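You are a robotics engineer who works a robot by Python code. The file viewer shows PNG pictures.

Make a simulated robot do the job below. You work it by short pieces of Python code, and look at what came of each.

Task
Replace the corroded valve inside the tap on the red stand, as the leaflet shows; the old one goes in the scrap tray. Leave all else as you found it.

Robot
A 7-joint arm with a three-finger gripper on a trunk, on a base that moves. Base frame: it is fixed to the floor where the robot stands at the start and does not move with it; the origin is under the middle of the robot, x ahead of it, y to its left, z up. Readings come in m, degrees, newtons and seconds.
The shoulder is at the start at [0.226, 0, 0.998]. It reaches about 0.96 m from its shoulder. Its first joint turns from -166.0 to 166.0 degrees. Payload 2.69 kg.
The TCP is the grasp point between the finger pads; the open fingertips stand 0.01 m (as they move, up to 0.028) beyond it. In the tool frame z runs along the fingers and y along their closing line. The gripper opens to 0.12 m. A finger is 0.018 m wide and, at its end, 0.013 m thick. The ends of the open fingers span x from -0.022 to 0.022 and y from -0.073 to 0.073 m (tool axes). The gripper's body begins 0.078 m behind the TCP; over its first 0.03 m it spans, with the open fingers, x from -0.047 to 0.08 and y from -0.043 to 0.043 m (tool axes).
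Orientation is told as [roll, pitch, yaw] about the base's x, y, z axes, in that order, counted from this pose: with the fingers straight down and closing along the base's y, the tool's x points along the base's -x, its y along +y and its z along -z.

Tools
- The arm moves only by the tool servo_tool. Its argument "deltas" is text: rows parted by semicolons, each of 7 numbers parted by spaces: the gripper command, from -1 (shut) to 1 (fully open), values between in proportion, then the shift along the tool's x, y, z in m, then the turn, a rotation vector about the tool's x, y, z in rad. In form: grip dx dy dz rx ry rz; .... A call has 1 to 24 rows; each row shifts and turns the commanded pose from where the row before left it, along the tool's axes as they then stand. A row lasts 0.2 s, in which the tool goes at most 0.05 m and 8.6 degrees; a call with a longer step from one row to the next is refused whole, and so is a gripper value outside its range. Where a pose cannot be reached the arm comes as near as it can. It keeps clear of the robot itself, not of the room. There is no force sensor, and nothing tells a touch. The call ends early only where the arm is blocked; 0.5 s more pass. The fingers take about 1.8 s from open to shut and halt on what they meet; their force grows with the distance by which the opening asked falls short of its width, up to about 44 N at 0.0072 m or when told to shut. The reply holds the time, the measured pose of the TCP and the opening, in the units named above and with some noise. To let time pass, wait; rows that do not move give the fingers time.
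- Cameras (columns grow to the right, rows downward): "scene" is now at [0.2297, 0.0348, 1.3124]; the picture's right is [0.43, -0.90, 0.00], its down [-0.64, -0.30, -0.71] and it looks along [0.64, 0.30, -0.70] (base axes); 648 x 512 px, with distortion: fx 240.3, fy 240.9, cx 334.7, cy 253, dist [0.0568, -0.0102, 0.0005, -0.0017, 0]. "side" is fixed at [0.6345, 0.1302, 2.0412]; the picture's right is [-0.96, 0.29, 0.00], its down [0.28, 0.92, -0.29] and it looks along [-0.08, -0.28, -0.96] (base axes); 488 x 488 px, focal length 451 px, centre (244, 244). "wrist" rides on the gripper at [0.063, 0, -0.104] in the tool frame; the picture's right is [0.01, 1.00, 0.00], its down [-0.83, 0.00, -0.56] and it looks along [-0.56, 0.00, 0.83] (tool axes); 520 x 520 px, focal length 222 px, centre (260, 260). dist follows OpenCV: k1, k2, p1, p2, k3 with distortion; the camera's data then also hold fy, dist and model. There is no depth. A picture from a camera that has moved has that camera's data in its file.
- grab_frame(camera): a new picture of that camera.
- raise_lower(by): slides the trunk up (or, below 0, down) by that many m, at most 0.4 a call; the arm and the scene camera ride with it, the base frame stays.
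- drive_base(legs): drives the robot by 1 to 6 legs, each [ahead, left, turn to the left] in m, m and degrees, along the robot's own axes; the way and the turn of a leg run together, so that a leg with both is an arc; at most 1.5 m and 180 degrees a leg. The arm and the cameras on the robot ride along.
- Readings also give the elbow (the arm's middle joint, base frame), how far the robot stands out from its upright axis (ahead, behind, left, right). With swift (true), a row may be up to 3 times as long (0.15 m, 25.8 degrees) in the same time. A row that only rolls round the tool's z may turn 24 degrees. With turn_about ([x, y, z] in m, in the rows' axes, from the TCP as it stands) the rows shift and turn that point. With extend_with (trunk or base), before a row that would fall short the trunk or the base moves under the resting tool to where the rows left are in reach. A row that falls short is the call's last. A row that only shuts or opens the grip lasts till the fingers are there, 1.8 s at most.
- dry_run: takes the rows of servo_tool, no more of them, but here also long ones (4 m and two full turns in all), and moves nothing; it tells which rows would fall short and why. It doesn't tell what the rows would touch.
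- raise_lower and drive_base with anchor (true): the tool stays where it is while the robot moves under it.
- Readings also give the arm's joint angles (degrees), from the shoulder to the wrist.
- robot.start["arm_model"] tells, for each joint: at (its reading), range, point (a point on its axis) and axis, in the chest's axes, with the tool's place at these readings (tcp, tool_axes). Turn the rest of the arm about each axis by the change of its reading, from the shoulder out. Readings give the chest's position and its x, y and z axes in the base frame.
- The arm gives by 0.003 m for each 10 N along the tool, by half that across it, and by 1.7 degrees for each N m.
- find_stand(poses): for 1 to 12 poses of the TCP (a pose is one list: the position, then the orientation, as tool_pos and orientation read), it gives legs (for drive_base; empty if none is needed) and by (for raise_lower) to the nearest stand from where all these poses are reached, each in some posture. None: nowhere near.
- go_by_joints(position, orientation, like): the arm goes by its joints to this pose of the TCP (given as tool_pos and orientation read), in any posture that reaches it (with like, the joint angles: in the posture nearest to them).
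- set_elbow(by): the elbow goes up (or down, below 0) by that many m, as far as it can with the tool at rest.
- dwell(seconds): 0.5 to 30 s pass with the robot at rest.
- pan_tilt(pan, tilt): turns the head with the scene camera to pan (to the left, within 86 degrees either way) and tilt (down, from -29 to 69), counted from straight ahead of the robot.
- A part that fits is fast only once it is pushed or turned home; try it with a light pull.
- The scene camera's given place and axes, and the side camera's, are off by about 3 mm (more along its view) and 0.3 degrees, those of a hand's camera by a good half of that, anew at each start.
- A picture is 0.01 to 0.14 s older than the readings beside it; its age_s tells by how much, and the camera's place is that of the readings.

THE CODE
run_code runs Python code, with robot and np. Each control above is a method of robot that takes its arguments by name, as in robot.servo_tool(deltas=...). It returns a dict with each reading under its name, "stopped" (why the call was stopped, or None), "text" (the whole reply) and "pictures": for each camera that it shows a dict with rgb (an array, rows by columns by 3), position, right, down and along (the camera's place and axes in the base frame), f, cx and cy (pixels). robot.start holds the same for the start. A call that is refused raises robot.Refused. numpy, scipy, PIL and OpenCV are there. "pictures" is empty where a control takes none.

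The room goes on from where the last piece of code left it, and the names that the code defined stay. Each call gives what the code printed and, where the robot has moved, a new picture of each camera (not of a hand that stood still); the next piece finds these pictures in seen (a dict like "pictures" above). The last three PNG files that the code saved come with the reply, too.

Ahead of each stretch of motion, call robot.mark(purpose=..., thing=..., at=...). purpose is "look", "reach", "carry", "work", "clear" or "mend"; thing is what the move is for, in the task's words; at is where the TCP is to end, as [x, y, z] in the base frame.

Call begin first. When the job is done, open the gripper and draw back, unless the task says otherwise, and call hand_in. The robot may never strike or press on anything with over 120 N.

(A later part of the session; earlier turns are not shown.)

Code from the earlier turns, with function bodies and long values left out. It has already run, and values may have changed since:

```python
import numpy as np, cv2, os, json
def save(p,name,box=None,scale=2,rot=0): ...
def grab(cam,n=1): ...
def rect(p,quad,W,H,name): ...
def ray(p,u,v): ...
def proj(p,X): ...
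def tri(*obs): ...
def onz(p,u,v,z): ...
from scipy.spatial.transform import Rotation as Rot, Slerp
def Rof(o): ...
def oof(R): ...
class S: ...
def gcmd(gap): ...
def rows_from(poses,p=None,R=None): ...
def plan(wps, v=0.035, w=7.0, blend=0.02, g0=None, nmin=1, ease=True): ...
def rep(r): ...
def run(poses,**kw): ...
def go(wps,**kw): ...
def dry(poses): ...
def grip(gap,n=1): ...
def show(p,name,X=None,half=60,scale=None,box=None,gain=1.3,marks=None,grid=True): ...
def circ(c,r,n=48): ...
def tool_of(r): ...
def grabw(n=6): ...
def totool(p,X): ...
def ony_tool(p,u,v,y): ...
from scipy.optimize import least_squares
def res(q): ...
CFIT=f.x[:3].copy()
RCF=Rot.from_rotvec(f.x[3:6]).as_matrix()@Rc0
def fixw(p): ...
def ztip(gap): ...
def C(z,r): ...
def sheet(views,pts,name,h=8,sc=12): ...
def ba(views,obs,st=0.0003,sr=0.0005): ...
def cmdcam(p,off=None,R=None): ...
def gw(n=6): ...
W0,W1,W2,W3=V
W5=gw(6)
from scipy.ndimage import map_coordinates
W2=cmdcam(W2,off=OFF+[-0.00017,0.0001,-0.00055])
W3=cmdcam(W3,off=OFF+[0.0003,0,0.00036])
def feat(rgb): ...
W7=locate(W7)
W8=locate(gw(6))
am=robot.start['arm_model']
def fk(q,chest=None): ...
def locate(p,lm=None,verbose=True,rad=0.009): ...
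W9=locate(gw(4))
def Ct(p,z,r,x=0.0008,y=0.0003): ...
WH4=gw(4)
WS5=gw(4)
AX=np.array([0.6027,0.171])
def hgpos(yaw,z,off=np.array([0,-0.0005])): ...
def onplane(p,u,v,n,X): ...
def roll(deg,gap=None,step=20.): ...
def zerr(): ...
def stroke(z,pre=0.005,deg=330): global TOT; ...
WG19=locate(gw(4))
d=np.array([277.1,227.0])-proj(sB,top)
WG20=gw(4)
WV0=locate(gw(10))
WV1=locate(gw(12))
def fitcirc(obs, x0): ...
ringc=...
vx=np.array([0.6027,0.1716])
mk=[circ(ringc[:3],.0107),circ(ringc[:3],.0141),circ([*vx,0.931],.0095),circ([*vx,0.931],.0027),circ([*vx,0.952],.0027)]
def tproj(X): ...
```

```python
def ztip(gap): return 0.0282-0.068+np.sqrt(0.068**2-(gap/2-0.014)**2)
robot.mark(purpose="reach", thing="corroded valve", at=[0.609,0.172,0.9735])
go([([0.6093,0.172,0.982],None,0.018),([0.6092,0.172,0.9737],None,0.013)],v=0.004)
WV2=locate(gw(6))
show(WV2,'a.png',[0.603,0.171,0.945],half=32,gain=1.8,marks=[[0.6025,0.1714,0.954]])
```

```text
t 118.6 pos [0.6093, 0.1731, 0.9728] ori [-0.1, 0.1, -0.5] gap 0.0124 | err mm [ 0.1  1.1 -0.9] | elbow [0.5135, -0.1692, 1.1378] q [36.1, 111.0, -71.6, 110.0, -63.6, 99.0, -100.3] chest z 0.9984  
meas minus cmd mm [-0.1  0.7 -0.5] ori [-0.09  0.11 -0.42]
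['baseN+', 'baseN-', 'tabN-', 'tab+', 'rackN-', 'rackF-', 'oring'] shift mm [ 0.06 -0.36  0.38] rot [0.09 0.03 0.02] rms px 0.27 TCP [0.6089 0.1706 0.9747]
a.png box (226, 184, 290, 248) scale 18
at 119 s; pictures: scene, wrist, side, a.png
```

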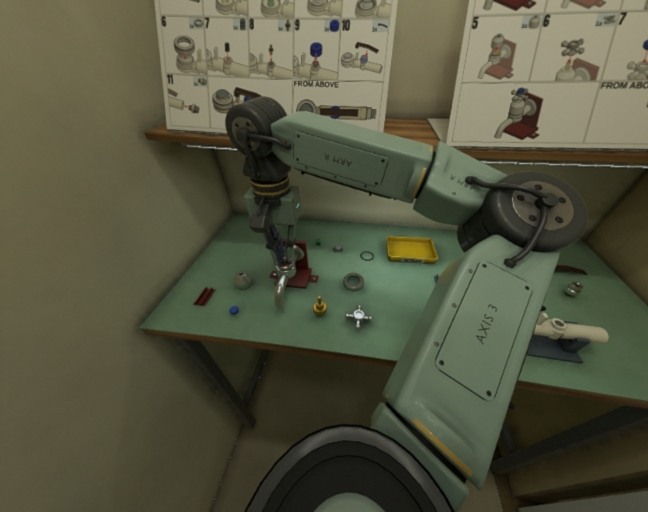

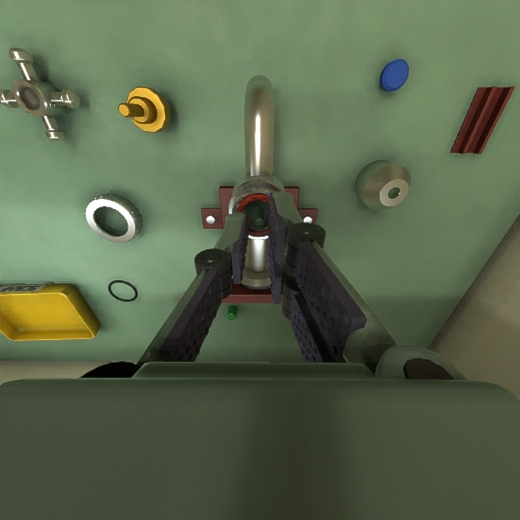

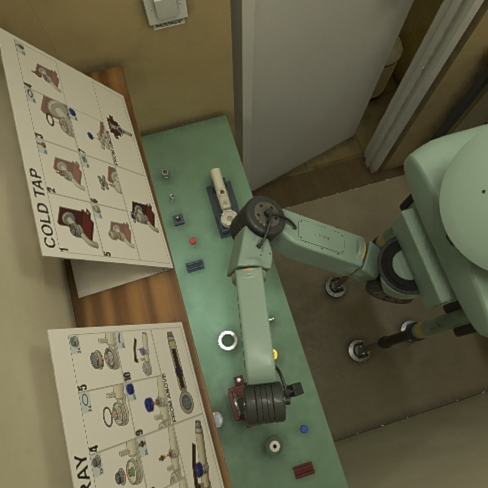

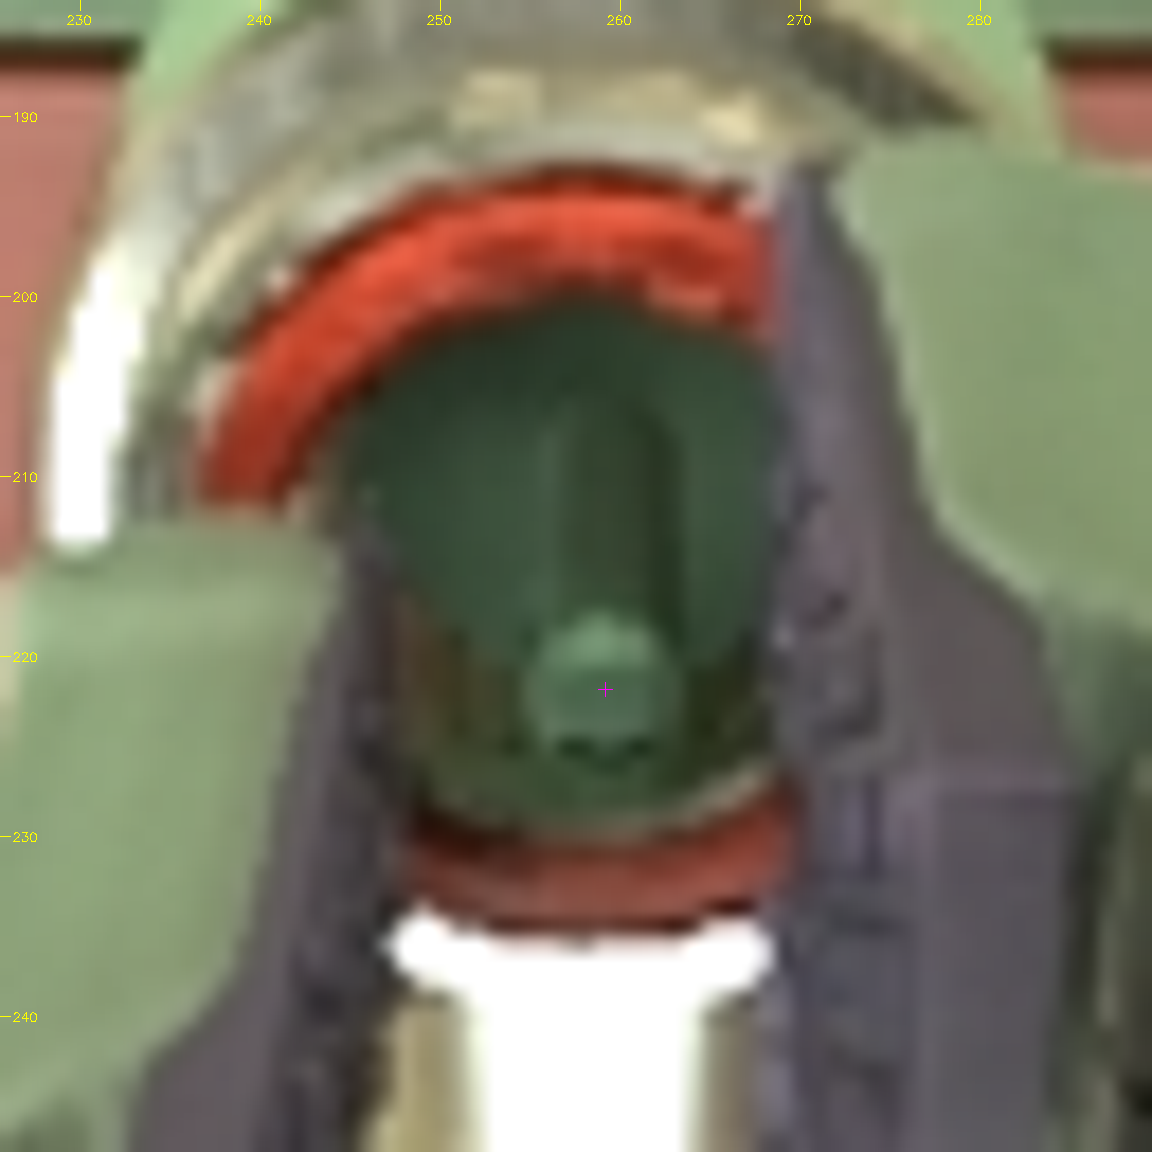

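```python
grip(0.0)
V_G=S.p.copy();WV3=locate(gw(6))
robot.mark(purpose="work", thing="corroded valve (draw it out)", at=[0.609,0.172,0.983])
go([(S.p+[0,0,0.009],)],v=0.004)
WV4=locate(gw(6))
show(WV3,'a.png',box=(226,180,290,244),gain=1.8)
show(WV4,'b.png',box=(226,180,290,244),gain=1.8)
```

```text
t 119.6 pos [0.6094, 0.1731, 0.9727] ori [-0.1, 0.1, -0.5] gap 0.0056 | err mm [ 0.2  1.1 -1. ] | elbow [0.5135, -0.1692, 1.1378] q [36.1, 111.0, -71.6, 110.0, -63.6, 99.0, -100.3] chest z 0.9984  
meas minus cmd mm [-0.1  0.7 -0.5] ori [-0.08  0.11 -0.43]
['baseN+', 'baseN-', 'tabN-', 'tab+', 'rackN-', 'rackF-', 'oring'] shift mm [ 0.05 -0.29  0.26] rot [0.07 0.03 0.01] rms px 0.16 TCP [0.6088 0.1707 0.9746]
t 120.8 pos [0.6098, 0.1714, 0.9823] ori [-0.1, 0.2, -0.2] gap 0.0056 | err mm [ 0.6 -0.6 -0.4] | elbow [0.5121, -0.1709, 1.1408] q [36.1, 111.6, -70.8, 109.2, -62.9, 99.7, -100.5] chest z 0.9985  
meas minus cmd mm [ 0.7  0.2 -0.8] ori [-0.04  0.12 -0.4 ]
['baseN+', 'baseN-', 'tabN-', 'tab+', 'rackN-', 'rackF-', 'oring'] shift mm [ 0.04 -0.57 -0.09] rot [ 0.04  0.02 -0.01] rms px 0.13 TCP [0.6088 0.1704 0.9832]
a.png box (226, 180, 290, 244) scale 18
b.png box (226, 180, 290, 244) scale 18
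at 121 s; pictures: scene, wrist, side, a.png, b.png
```

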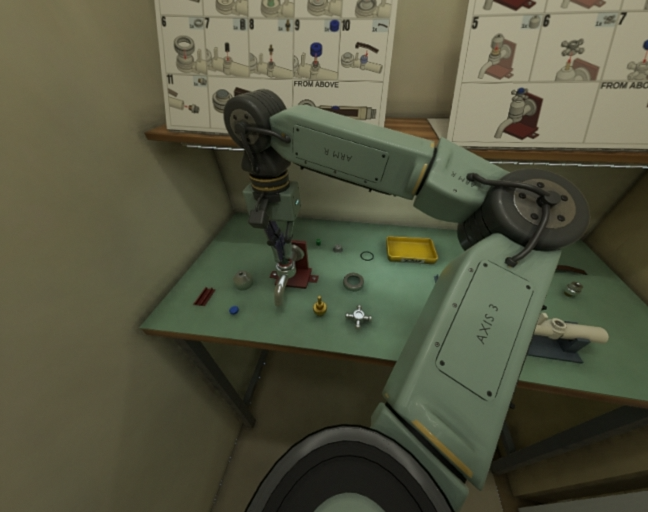

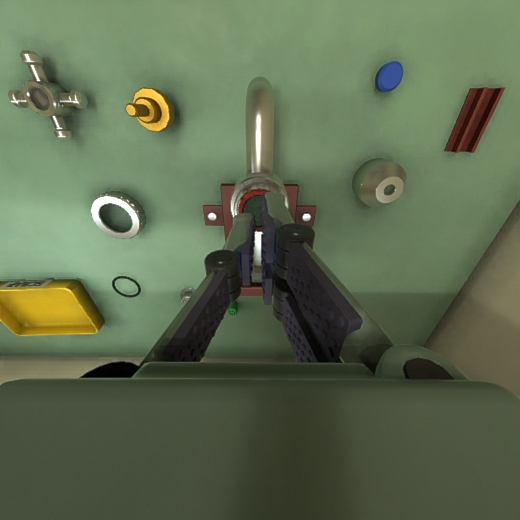

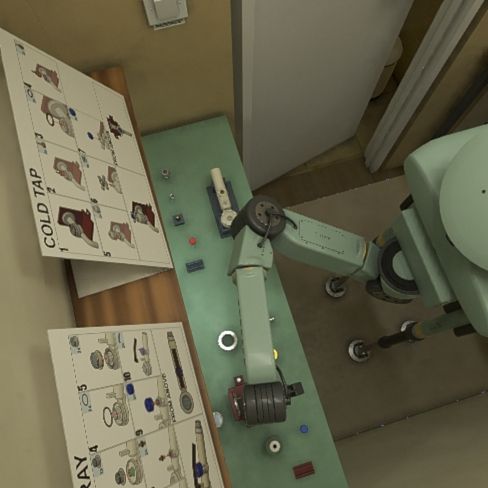

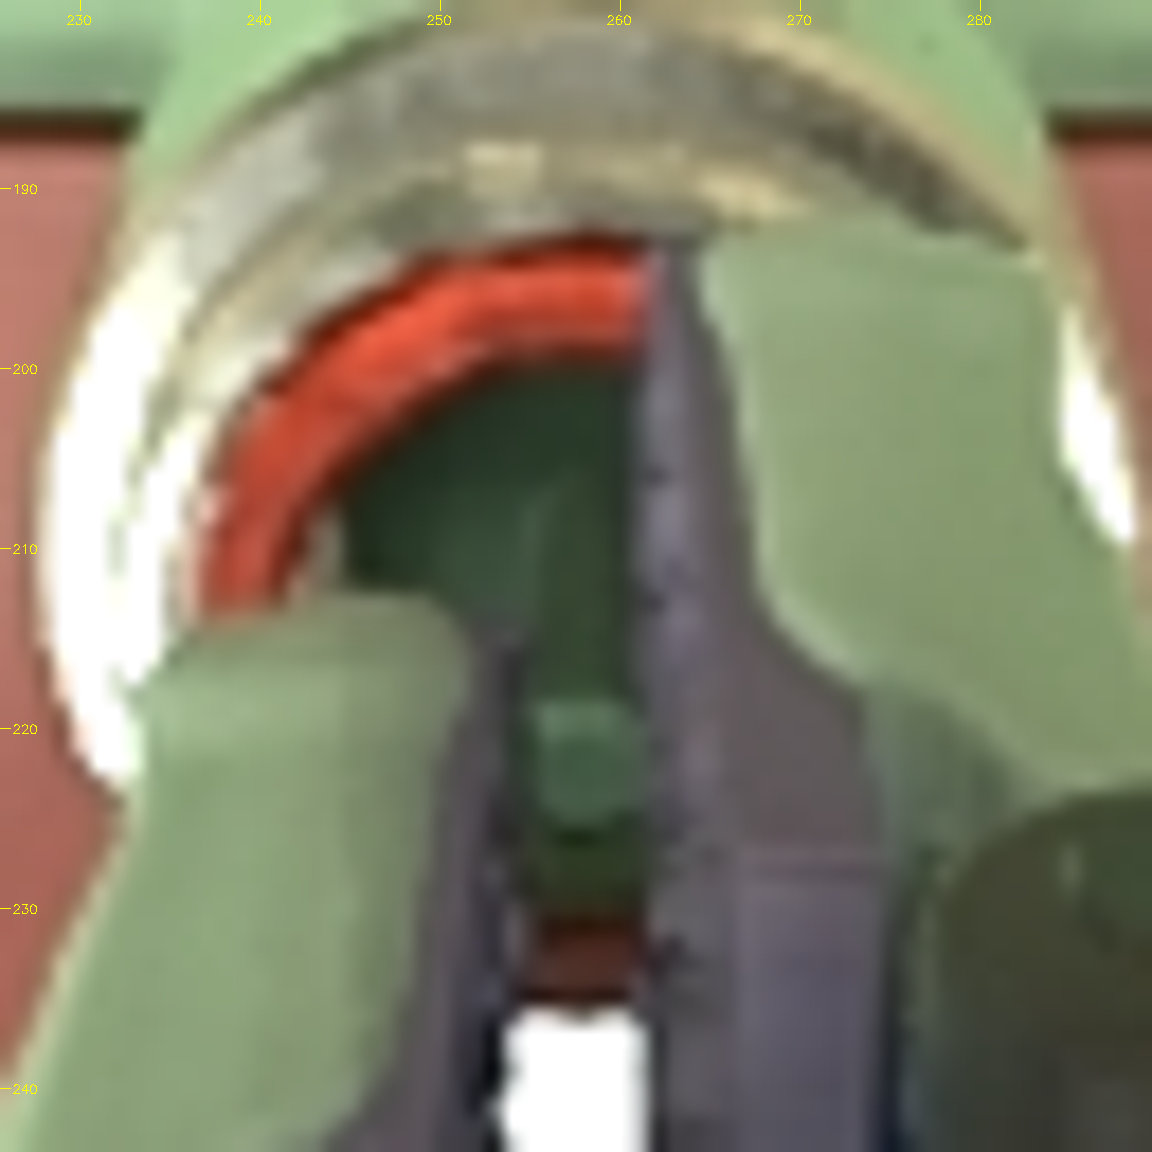

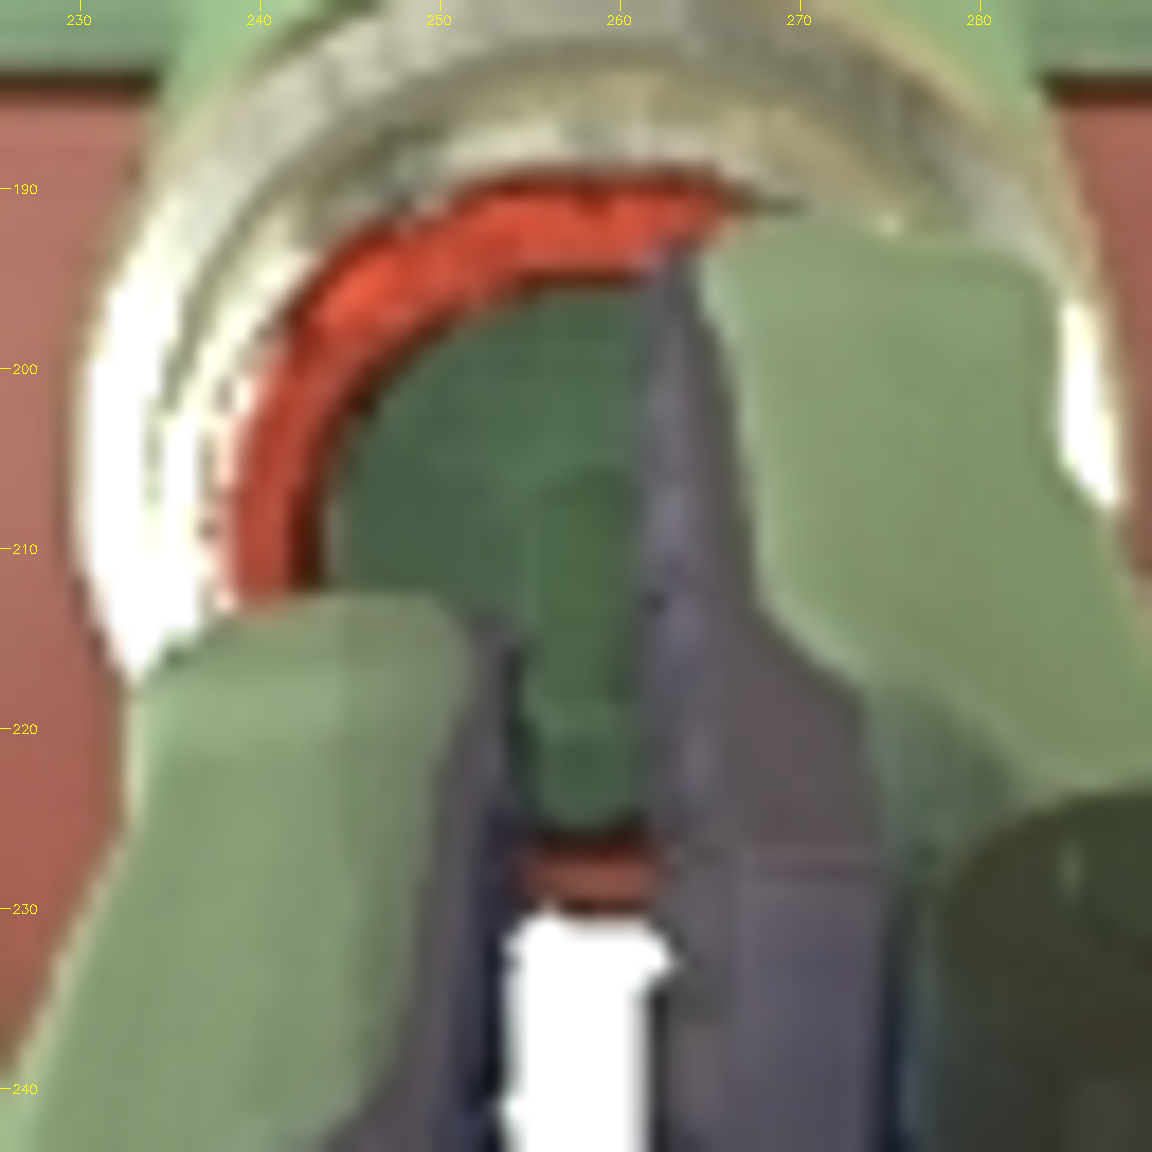

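```python
go([(S.p+[0,0.0004,0.003],),(S.p+[0,0.0004,0.016],)],v=0.003,blend=0.001)
WV5=locate(gw(6));sB=grab('scene',10)
show(WV5,'a.png',box=(226,170,290,234),gain=1.8,marks=[circ(ringc[:3],.0141)])
sX=dict(sB);sX['cx']+=d[0];sX['cy']+=d[1]
show(sX,'b.png',[0.603,0.171,0.955],half=20,gain=1.8)
```

```text
t 122.6 pos [0.6097, 0.1714, 0.9976] ori [-0.1, 0.2, -0.2] gap 0.0056 | err mm [ 0.5 -1.  -1.1] | elbow [0.5117, -0.1647, 1.1451] q [35.8, 112.6, -69.5, 107.5, -61.7, 101.2, -101.0] chest z 0.9985  
meas minus cmd mm [ 0.4 -0.7 -0.2] ori [-0.11  0.11 -0.38]
['baseN+', 'baseN-', 'tabN-', 'tab+', 'rackN-', 'rackN+', 'rackF-', 'oring'] shift mm [ 0.29 -0.74  0.1 ] rot [ 0.02  0.01 -0.02] rms px 0.2 TCP [0.6091 0.1707 0.9994]
a.png box (226, 170, 290, 234) scale 18
b.png box (263, 238, 303, 278) scale 30
at 123 s; pictures: scene, wrist, side, a.png, b.png
```

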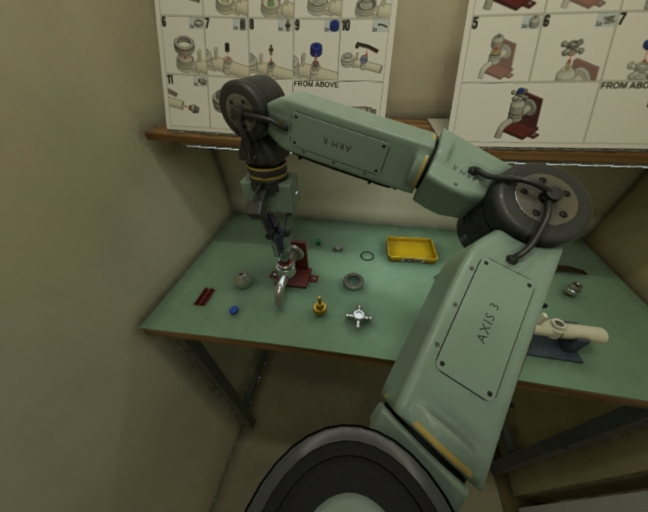

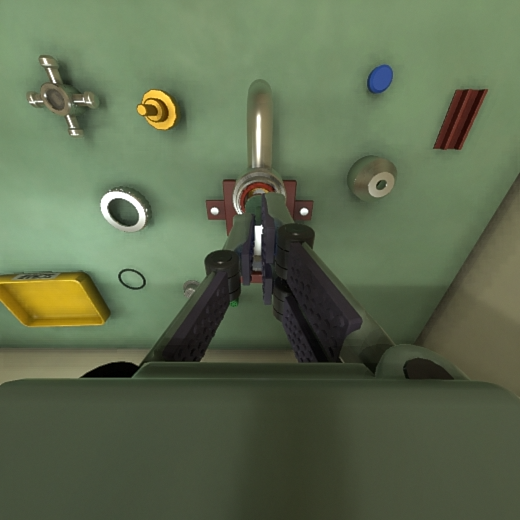

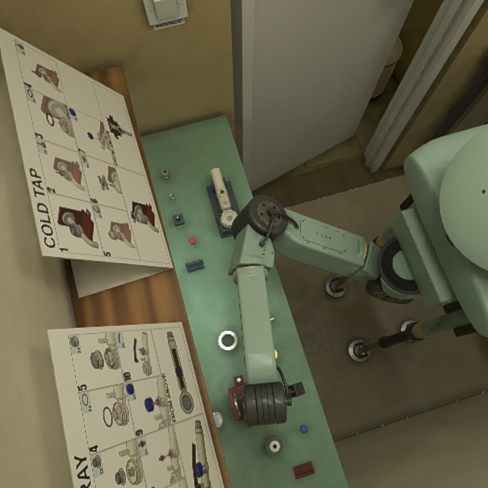

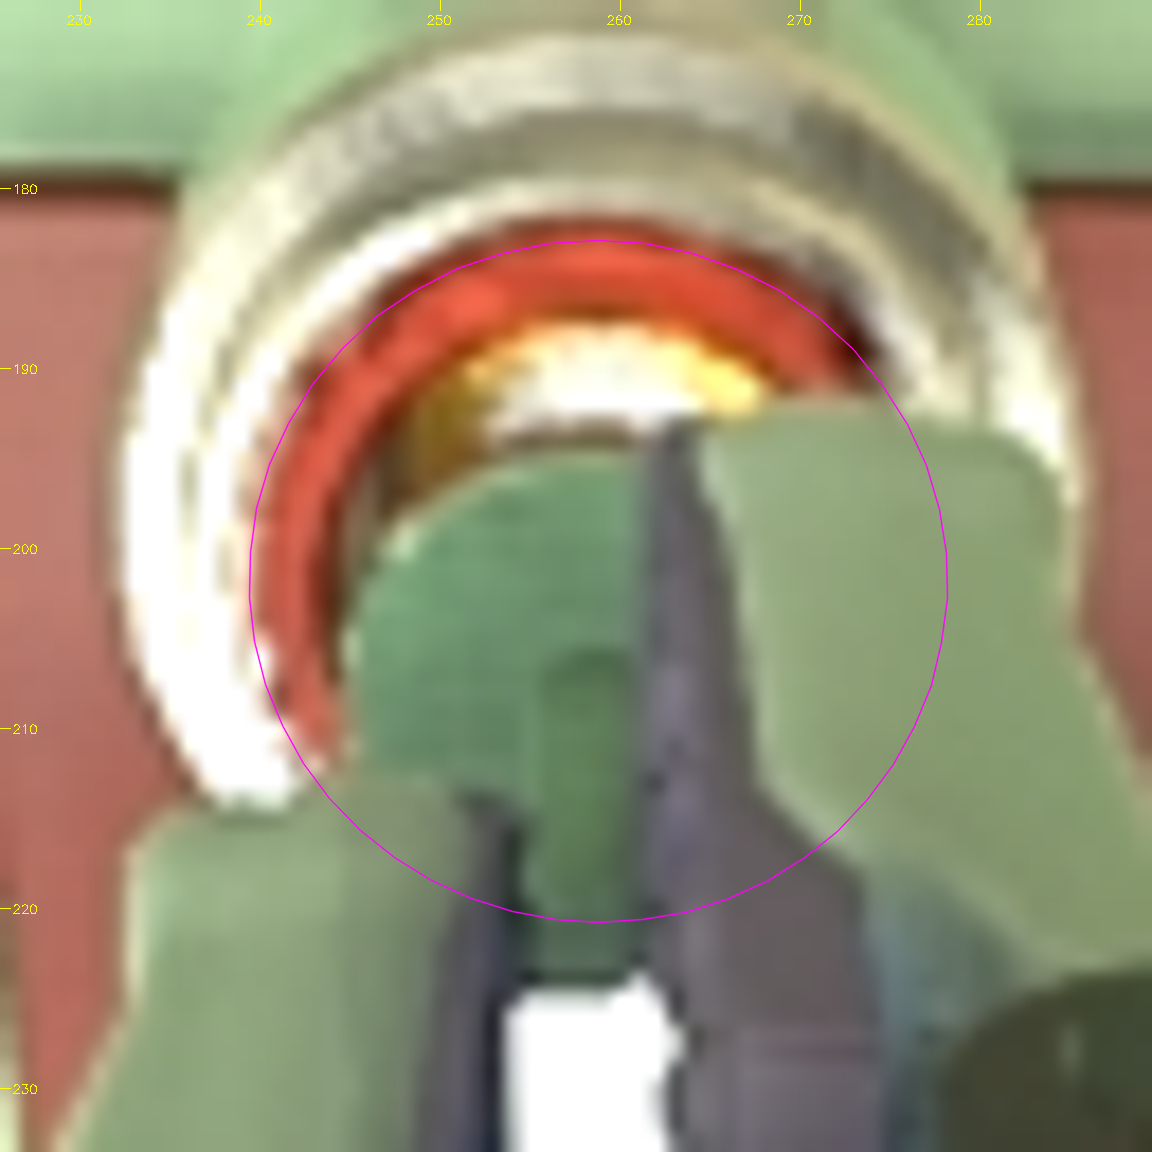

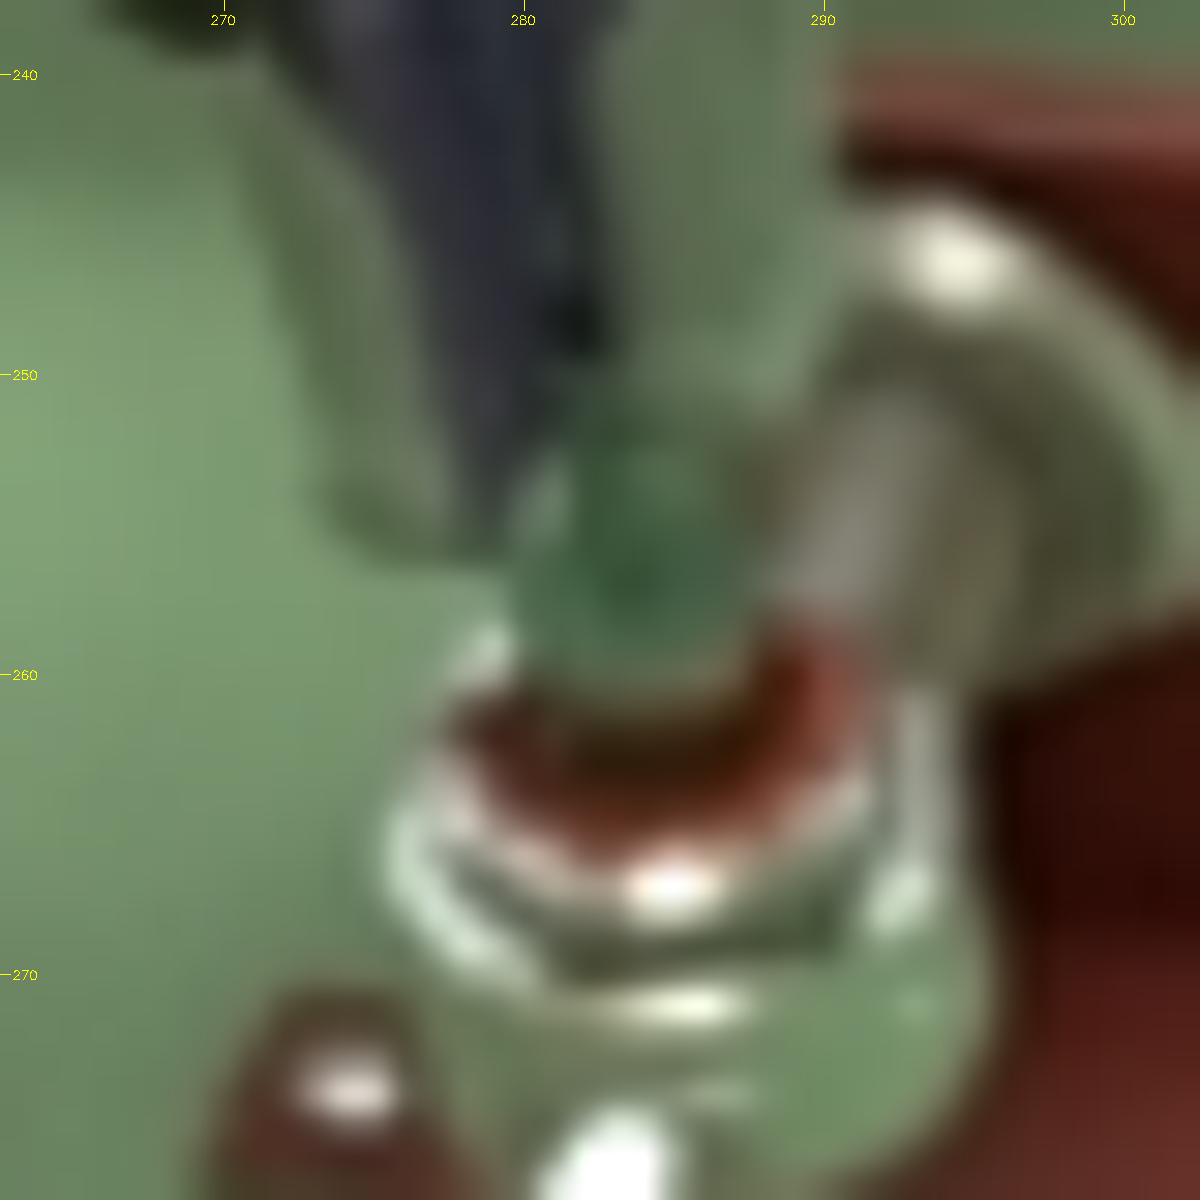

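```python
def circ3(c,ax,r,n=40):
    ax=np.array(ax)/np.linalg.norm(ax);a=np.cross(ax,[0.3,0.2,1]);a/=np.linalg.norm(a);b=np.cross(ax,a);t=np.linspace(0,2*np.pi,n+1)[:,None]
    return np.array(c)+r*(np.cos(t)*a+np.sin(t)*b)
def fkfull(q,chest=None):
    T=np.eye(4);pts=[];axs=[]
    for i in range(7):
        a=np.array(am['axis'][i]);a=a/np.linalg.norm(a);p=np.array(am['point'][i]);pts.append((T@np.r_[p,1])[:3]);axs.append(T[:3,:3]@a)
        R=Rot.from_rotvec(a*np.radians(q[i]-am['at'][i])).as_matrix();M=np.eye(4);M[:3,:3]=R;M[:3,3]=p-R@p;T=T@M
    c=np.array([0.1262,0.0003,0.9983]) if chest is None else np.array(chest)
    return (T@np.r_[am['tcp'],1])[:3]+c,T[:3,:3]@np.array(am['tool_axes']).T,np.array(pts)+c,np.array(axs)
_,_,J,A=fkfull(S.last['joint angles']);print(J.round(3),A.round(2))
mk=[circ3(J[5]+s*0.045*A[5],A[5],0.04) for s in (-1,1)]+[circ3(J[3]+s*0.05*A[3],A[3],0.052) for s in (-1,1)]
show(sX,'a.png',box=(200,50,620,300),gain=1.6,scale=3,marks=mk)
print('tray',[onz(W2,u,v,0.876) for u,v in [(18.5,262),(105,258.5),(123,307),(50,308)]])
show(W2,'b.png',box=(5,240,145,325),scale=9)
show(W1,'c.png',box=(15,265,145,340),scale=9)
```

```text
[[ 0.226  0.     1.098]
 [ 0.226  0.     0.998]
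 [ 0.307 -0.058  1.04 ]
 [ 0.511 -0.165  1.148]
 [ 0.563 -0.063  1.187]
 [ 0.611  0.173  1.234]
 [ 0.611  0.172  1.164]] [[ 0.    0.   -1.  ]
 [-0.58 -0.81  0.  ]
 [ 0.75 -0.54  0.38]
 [-0.5  -0.07  0.86]
 [ 0.19  0.96  0.19]
 [-0.98  0.2   0.  ]
 [-0.   -0.   -1.  ]]
a.png box (200, 50, 620, 300) scale 3
tray [array([ 0.7266, -0.1825,  0.876 ]), array([ 0.7194, -0.0527,  0.876 ]), array([ 0.8182, -0.0593,  0.876 ]), array([ 0.8216, -0.1849,  0.876 ])]
b.png box (5, 240, 145, 325) scale 9
c.png box (15, 265, 145, 340) scale 9
at 123 s; pictures: a.png, b.png, c.png
```

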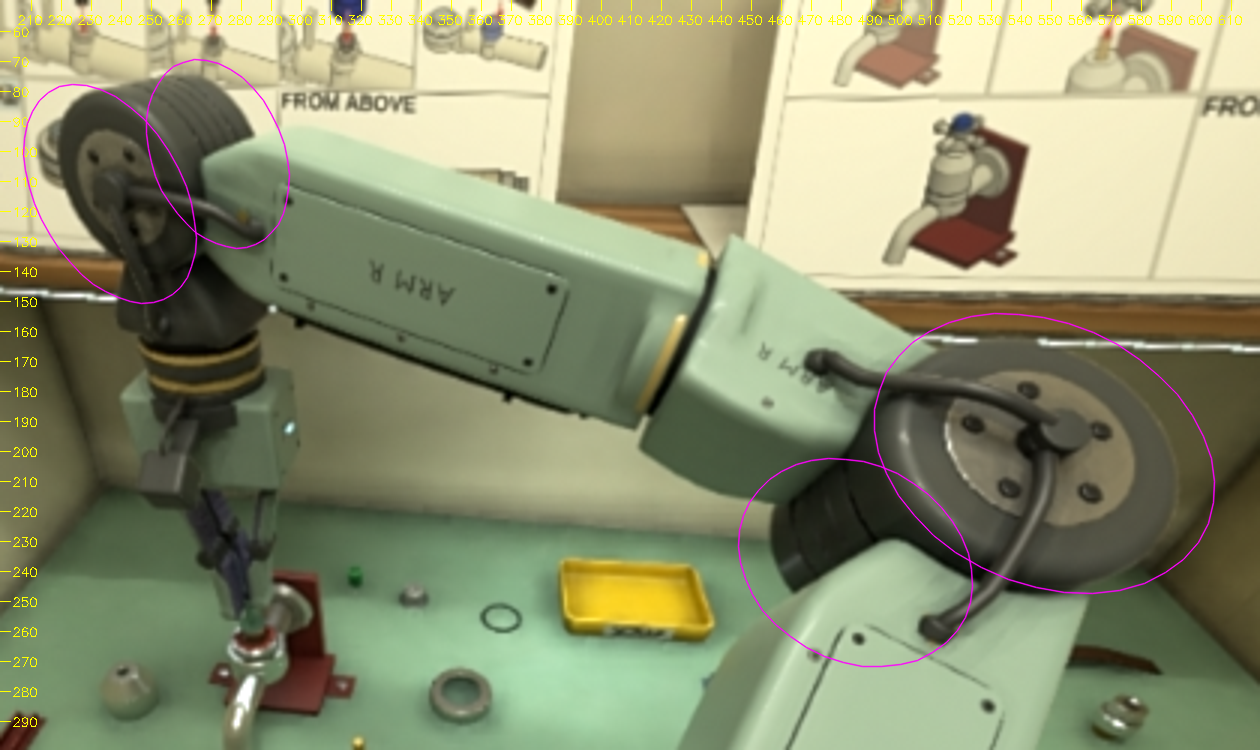

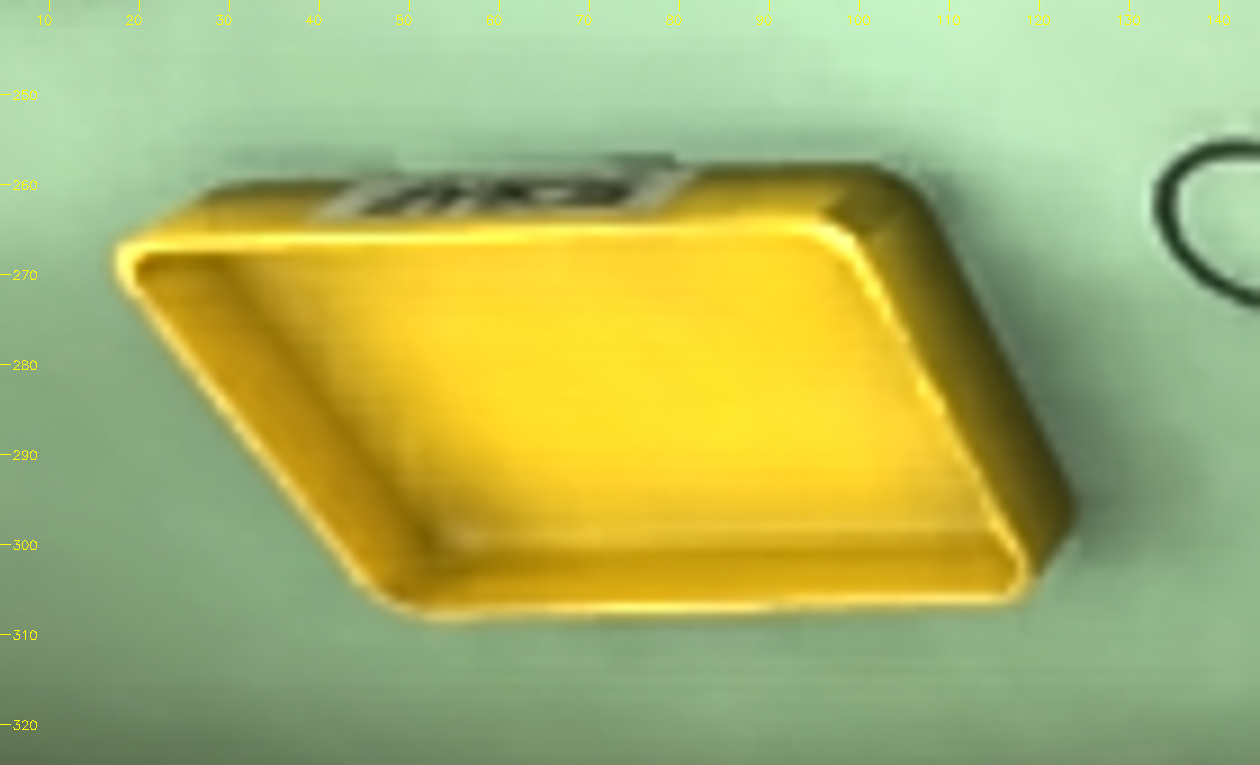

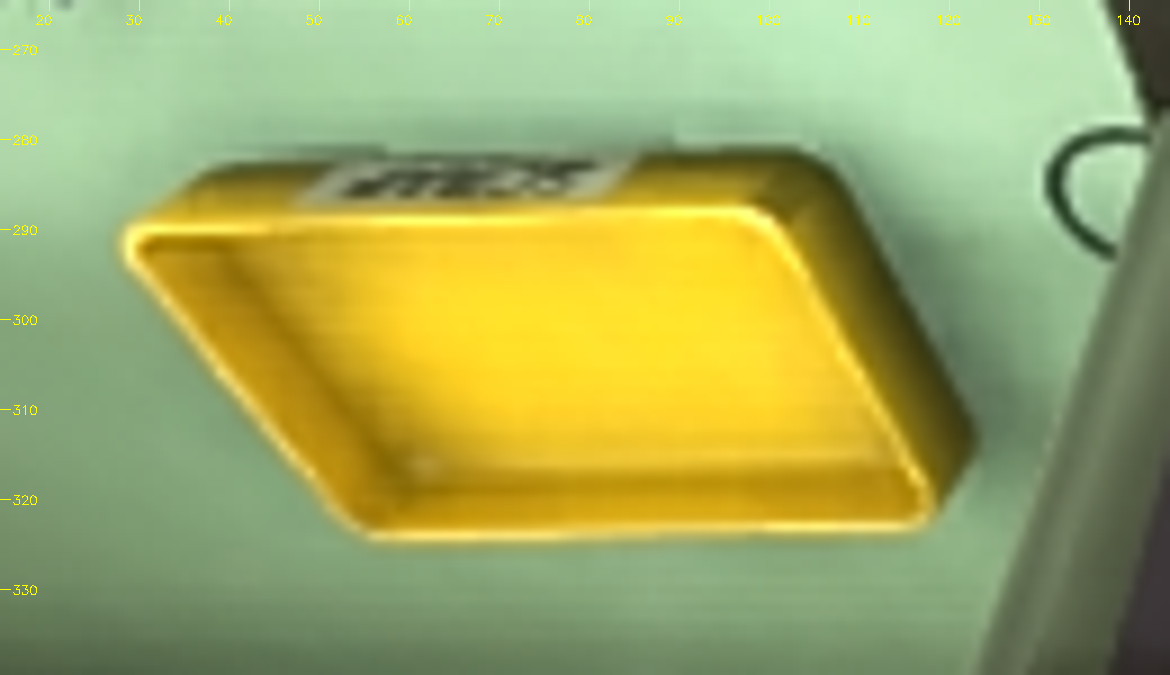

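```python
HP=[[sx*0.047,sy*0.045,z] for sx in (-1,1) for sy in (-1,1) for z in (-0.078,-0.14)]+[[0.092,sy*0.015,-0.126] for sy in (-1,1)]+[[0.071,sy*0.015,-0.098] for sy in (-1,1)]+[[0.072,0,-0.145]]+[[sx*0.022,sy*0.022,0.028] for sx in (-1,1) for sy in (-1,1)]+[[sx*0.024,sy*0.04,-0.025] for sx in (-1,1) for sy in (-1,1)]
HP=np.array(HP)
def dbox(X,lo,hi):
    X=np.atleast_2d(X);return np.linalg.norm(np.maximum(np.maximum(np.array(lo)-X,X-np.array(hi)),0),axis=1)
BOX={'shelf':([0.70,-0.65,1.132],[0.92,0.46,1.5]),'spray':([0.50,-0.47,0.85],[0.615,-0.22,0.94]),'holder':([0.67,-0.36,0.85],[0.71,-0.31,0.888]),'conn':([0.655,-0.50,0.85],[0.705,-0.45,0.892]),'knob/lever':([0.735,-0.56,0.85],[0.78,-0.385,0.872]),'stand':([0.53,0.13,0.85],[0.68,0.21,0.952]),'headgear':([0.53,0.068,0.85],[0.565,0.10,0.908]),'handle':([0.51,-0.03,0.85],[0.57,0.03,0.876]),'chring':([0.62,0.0,0.85],[0.67,0.055,0.866]),'wallR':([-1,-1,0],[2,-0.625,2]),'wallB':([0.905,-1,0],[2,1,2])}
def clear(poses,elbow=None):
    m={k:9 for k in BOX};mw=9
    for p,R,g in poses:
        X=HP@R.T+p;w=p-0.235*R[:,2];neck=np.array([p-t*R[:,2] for t in (0.15,0.18,0.21)])
        for k,(lo,hi) in BOX.items():
            m[k]=min(m[k],dbox(X,lo,hi).min(),dbox(w,lo,hi).min()-0.05,dbox(neck,lo,hi).min()-0.04)
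    print({k:round(float(v),3) for k,v in m.items()},'wrist end',w.round(3))
TRAY=[0.752,-0.118,0.9065]
pl=plan([([0.612,0.165,1.014],),([0.645,0.04,1.0],[0,-12,-5]),([0.742,-0.112,0.935],[0,-35,-12]),(TRAY,[0,-35,-12])],v=0.03,w=5,blend=0.03)
print(len(pl));clear(pl);dry(pl)
```

```text
15
{'shelf': 0.02, 'spray': 0.088, 'holder': 0.162, 'conn': 0.299, 'knob/lever': 0.237, 'stand': 0.026, 'headgear': 0.081, 'handle': 0.1, 'chring': 0.071, 'wallR': 0.464, 'wallB': 0.115} wrist end [ 0.62  -0.09   1.099]
every row is in reach
at 123 s; pictures: scene, wrist, side
```

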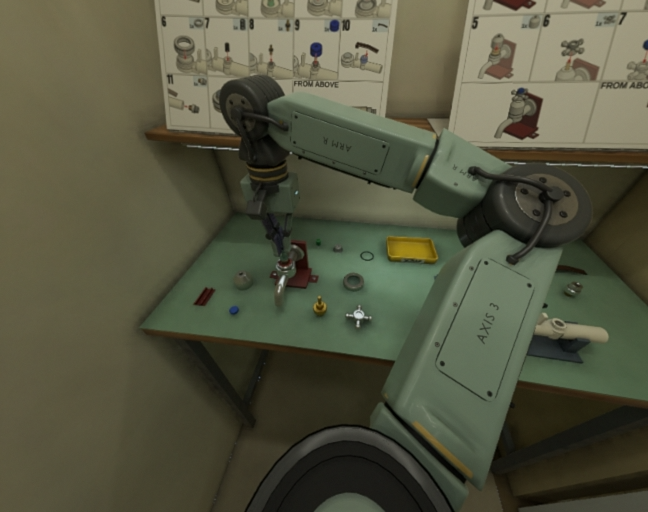

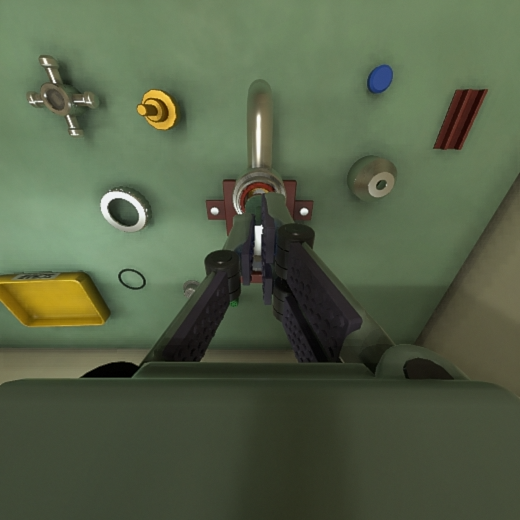

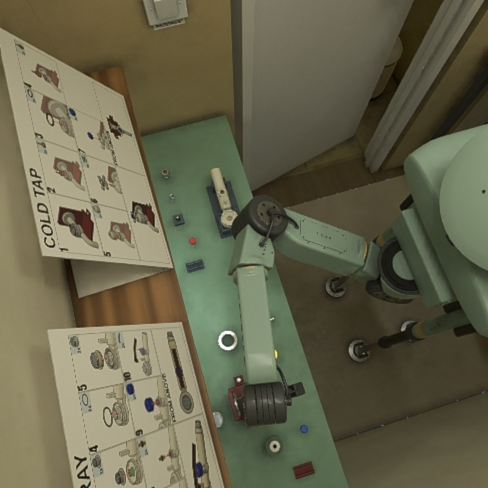

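```python
pl=plan([([0.609,0.171,1.016],),([0.632,0.04,0.995],[0,-14,-5]),([0.738,-0.112,0.938],[0,-36,-12]),([0.750,-0.118,0.917],[0,-36,-12])],v=0.03,w=5,blend=0.03)
clear(pl)
robot.mark(purpose="carry", thing="corroded valve (to the scrap tray)", at=TRAY)
run(pl)
WT0=gw(6);sB=grab('scene',6)
valve_tool=np.array([[0.0062,0,0.0206],[0.0062,0,0.0426]])
show(WT0,'a.png',box=(130,120,390,330),gain=1.3)
show(sB,'b.png',[0.75,-0.12,0.93],half=60,gain=1.5)
```

```text
{'shelf': 0.031, 'spray': 0.088, 'holder': 0.164, 'conn': 0.301, 'knob/lever': 0.24, 'stand': 0.023, 'headgear': 0.076, 'handle': 0.099, 'chring': 0.068, 'wallR': 0.465, 'wallB': 0.117} wrist end [ 0.615 -0.089  1.107]
t 126.0 pos [0.7482, -0.1187, 0.9171] ori [-0.1, -35.9, -12.1] gap 0.0056 | err mm [-1.8 -0.7  0.1] | elbow [0.3551, -0.3345, 1.0451] q [74.3, 96.5, -76.0, 121.6, -108.4, 80.9, -118.6] chest z 0.9968  
meas minus cmd mm [-2.  -0.8 -0. ] ori [ -0.18 -35.78 -12.21]
a.png box (130, 120, 390, 330) scale 4
b.png box (353, 177, 473, 297) scale 10
at 126 s; pictures: scene, wrist, side, a.png, b.png
```

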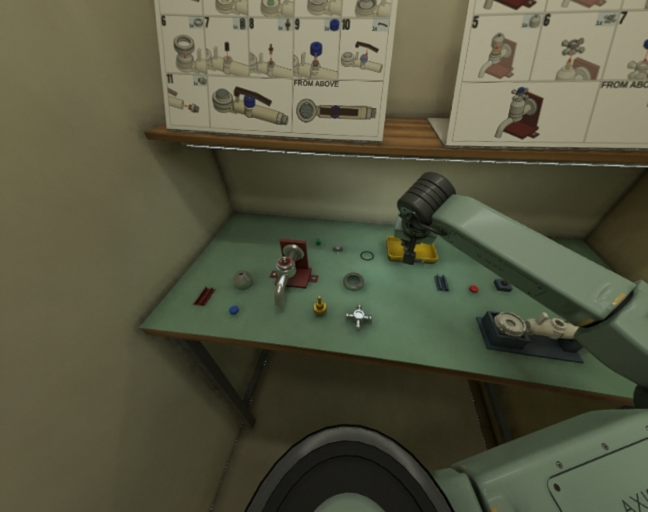

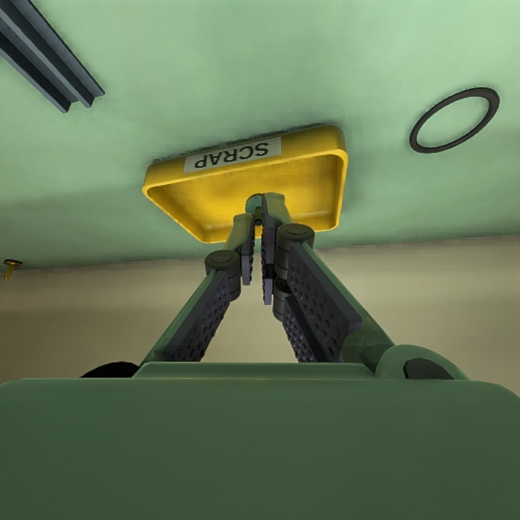

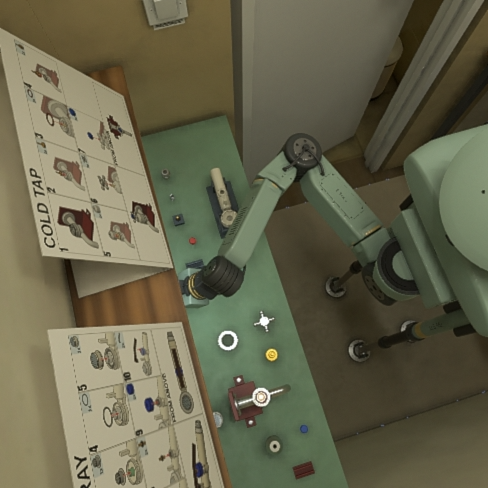

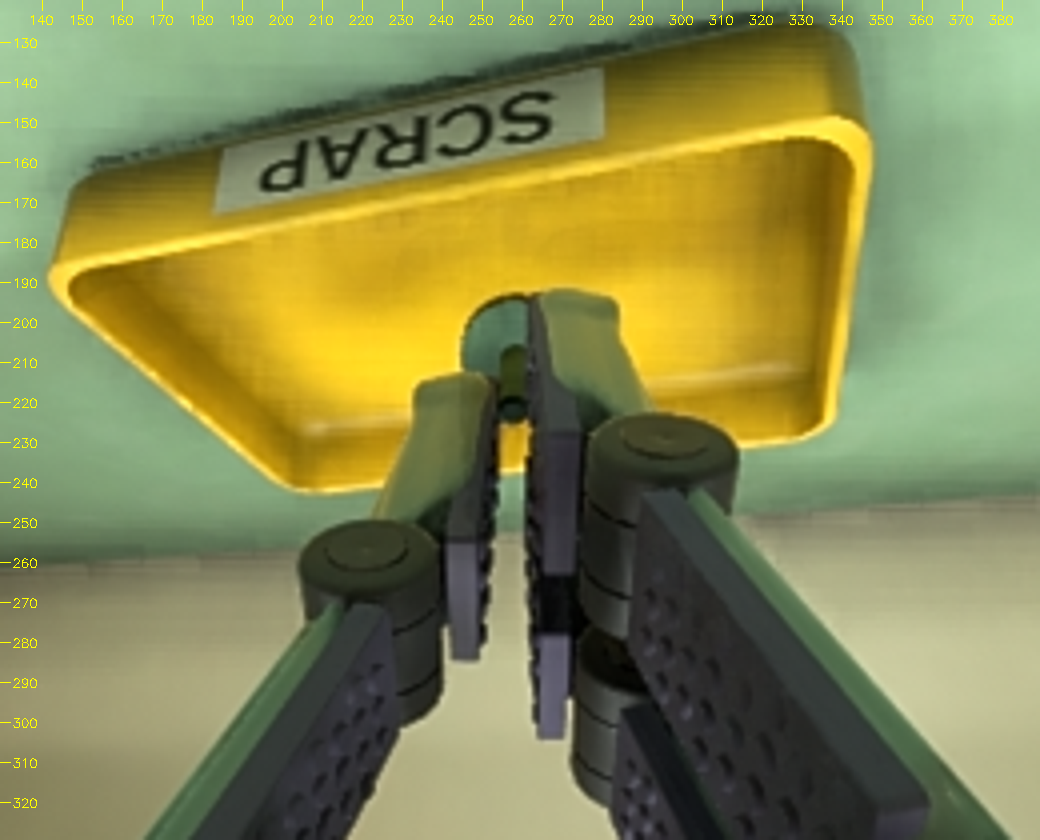

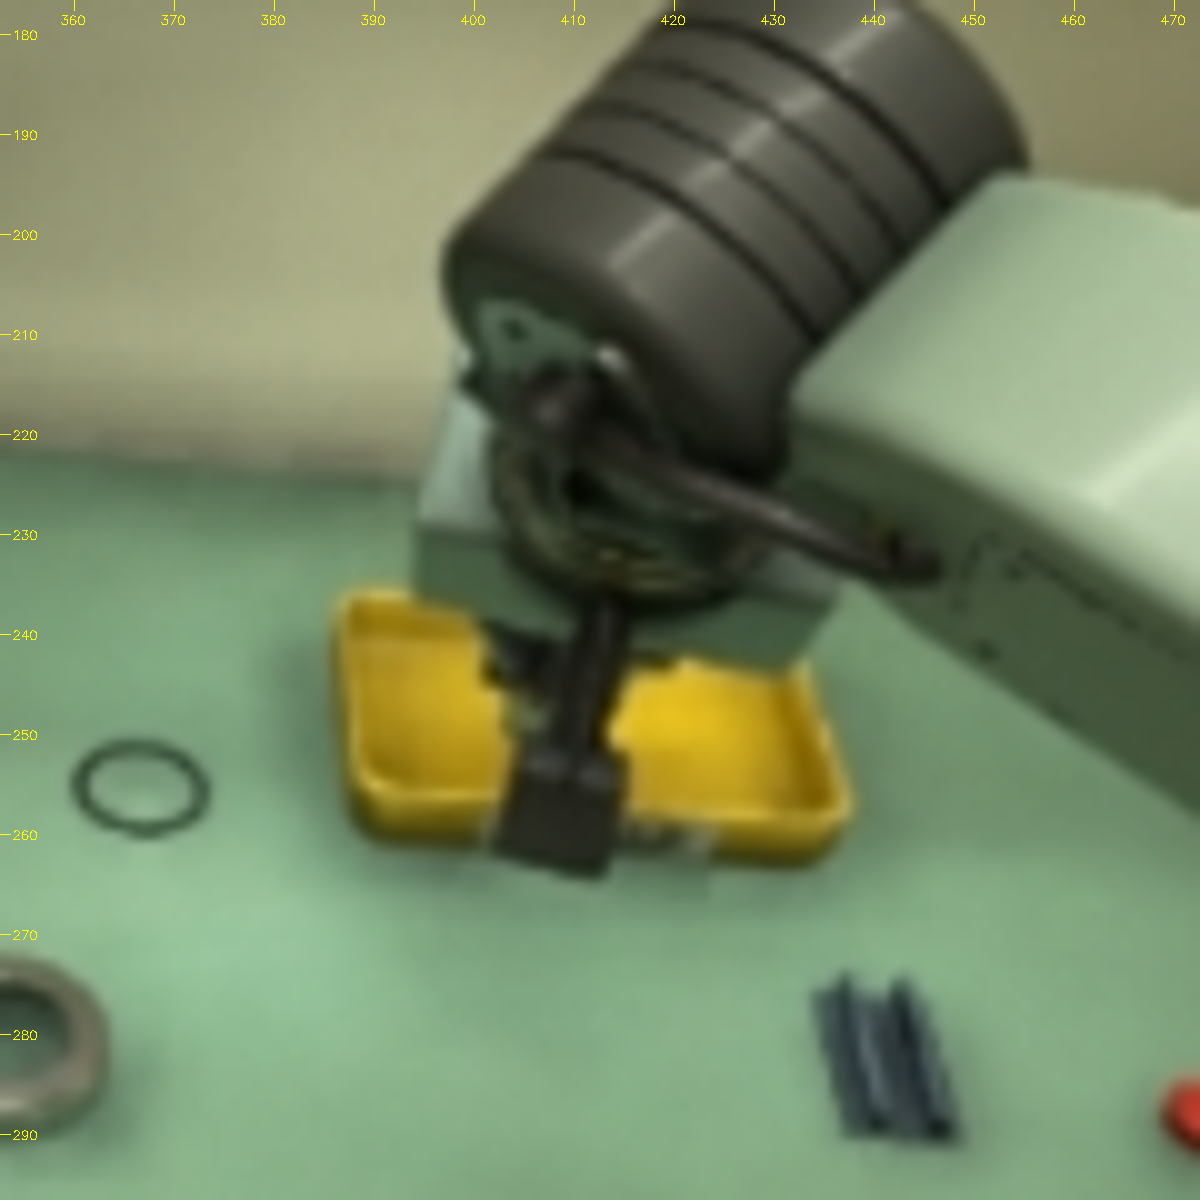

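```python
print('front rim',onz(WT0,260,164,0.873),'back rim',onz(WT0,230,240.5,0.873),'front foot',onz(WT0,260,139,0.852))
go([([0.757,-0.119,0.9052],)],v=0.006)
robot.mark(purpose="clear", thing="corroded valve", at=[0.757,-0.119,0.9052])
run([(S.p.copy(),S.R.copy(),gcmd(g)) for g in (0.008,0.016,0.024)])
WT1=gw(8)
show(WT1,'a.png',box=(200,150,320,270),gain=1.3)
show(WT1,'b.png',box=(0,245,50,295),gain=1.8)
```

```text
front rim [ 0.7362 -0.1152  0.873 ] back rim [ 0.826  -0.1638  0.873 ] front foot [ 0.7383 -0.1158  0.852 ]
t 127.3 pos [0.7561, -0.1198, 0.9048] ori [-0.1, -35.8, -12.1] gap 0.0056 | err mm [-0.9 -0.8 -0.4] | elbow [0.3618, -0.3329, 1.0426] q [73.6, 95.9, -77.5, 120.7, -109.8, 80.0, -118.6] chest z 0.9968  
t 128.5 pos [0.7561, -0.1199, 0.9044] ori [-0.3, -35.9, -12.2] gap 0.0235 | err mm [-0.9 -0.9 -0.8] | elbow [0.3577, -0.3331, 1.0417] q [73.7, 95.8, -77.6, 120.8, -109.9, 79.9, -118.6] chest z 0.9968  
meas minus cmd mm [-1.7  0.3 -0.5] ori [ -0.05 -35.76 -12.3 ]
a.png box (200, 150, 320, 270) scale 10
b.png box (0, 245, 50, 295) scale 24
at 129 s; pictures: scene, wrist, side, a.png, b.png
```

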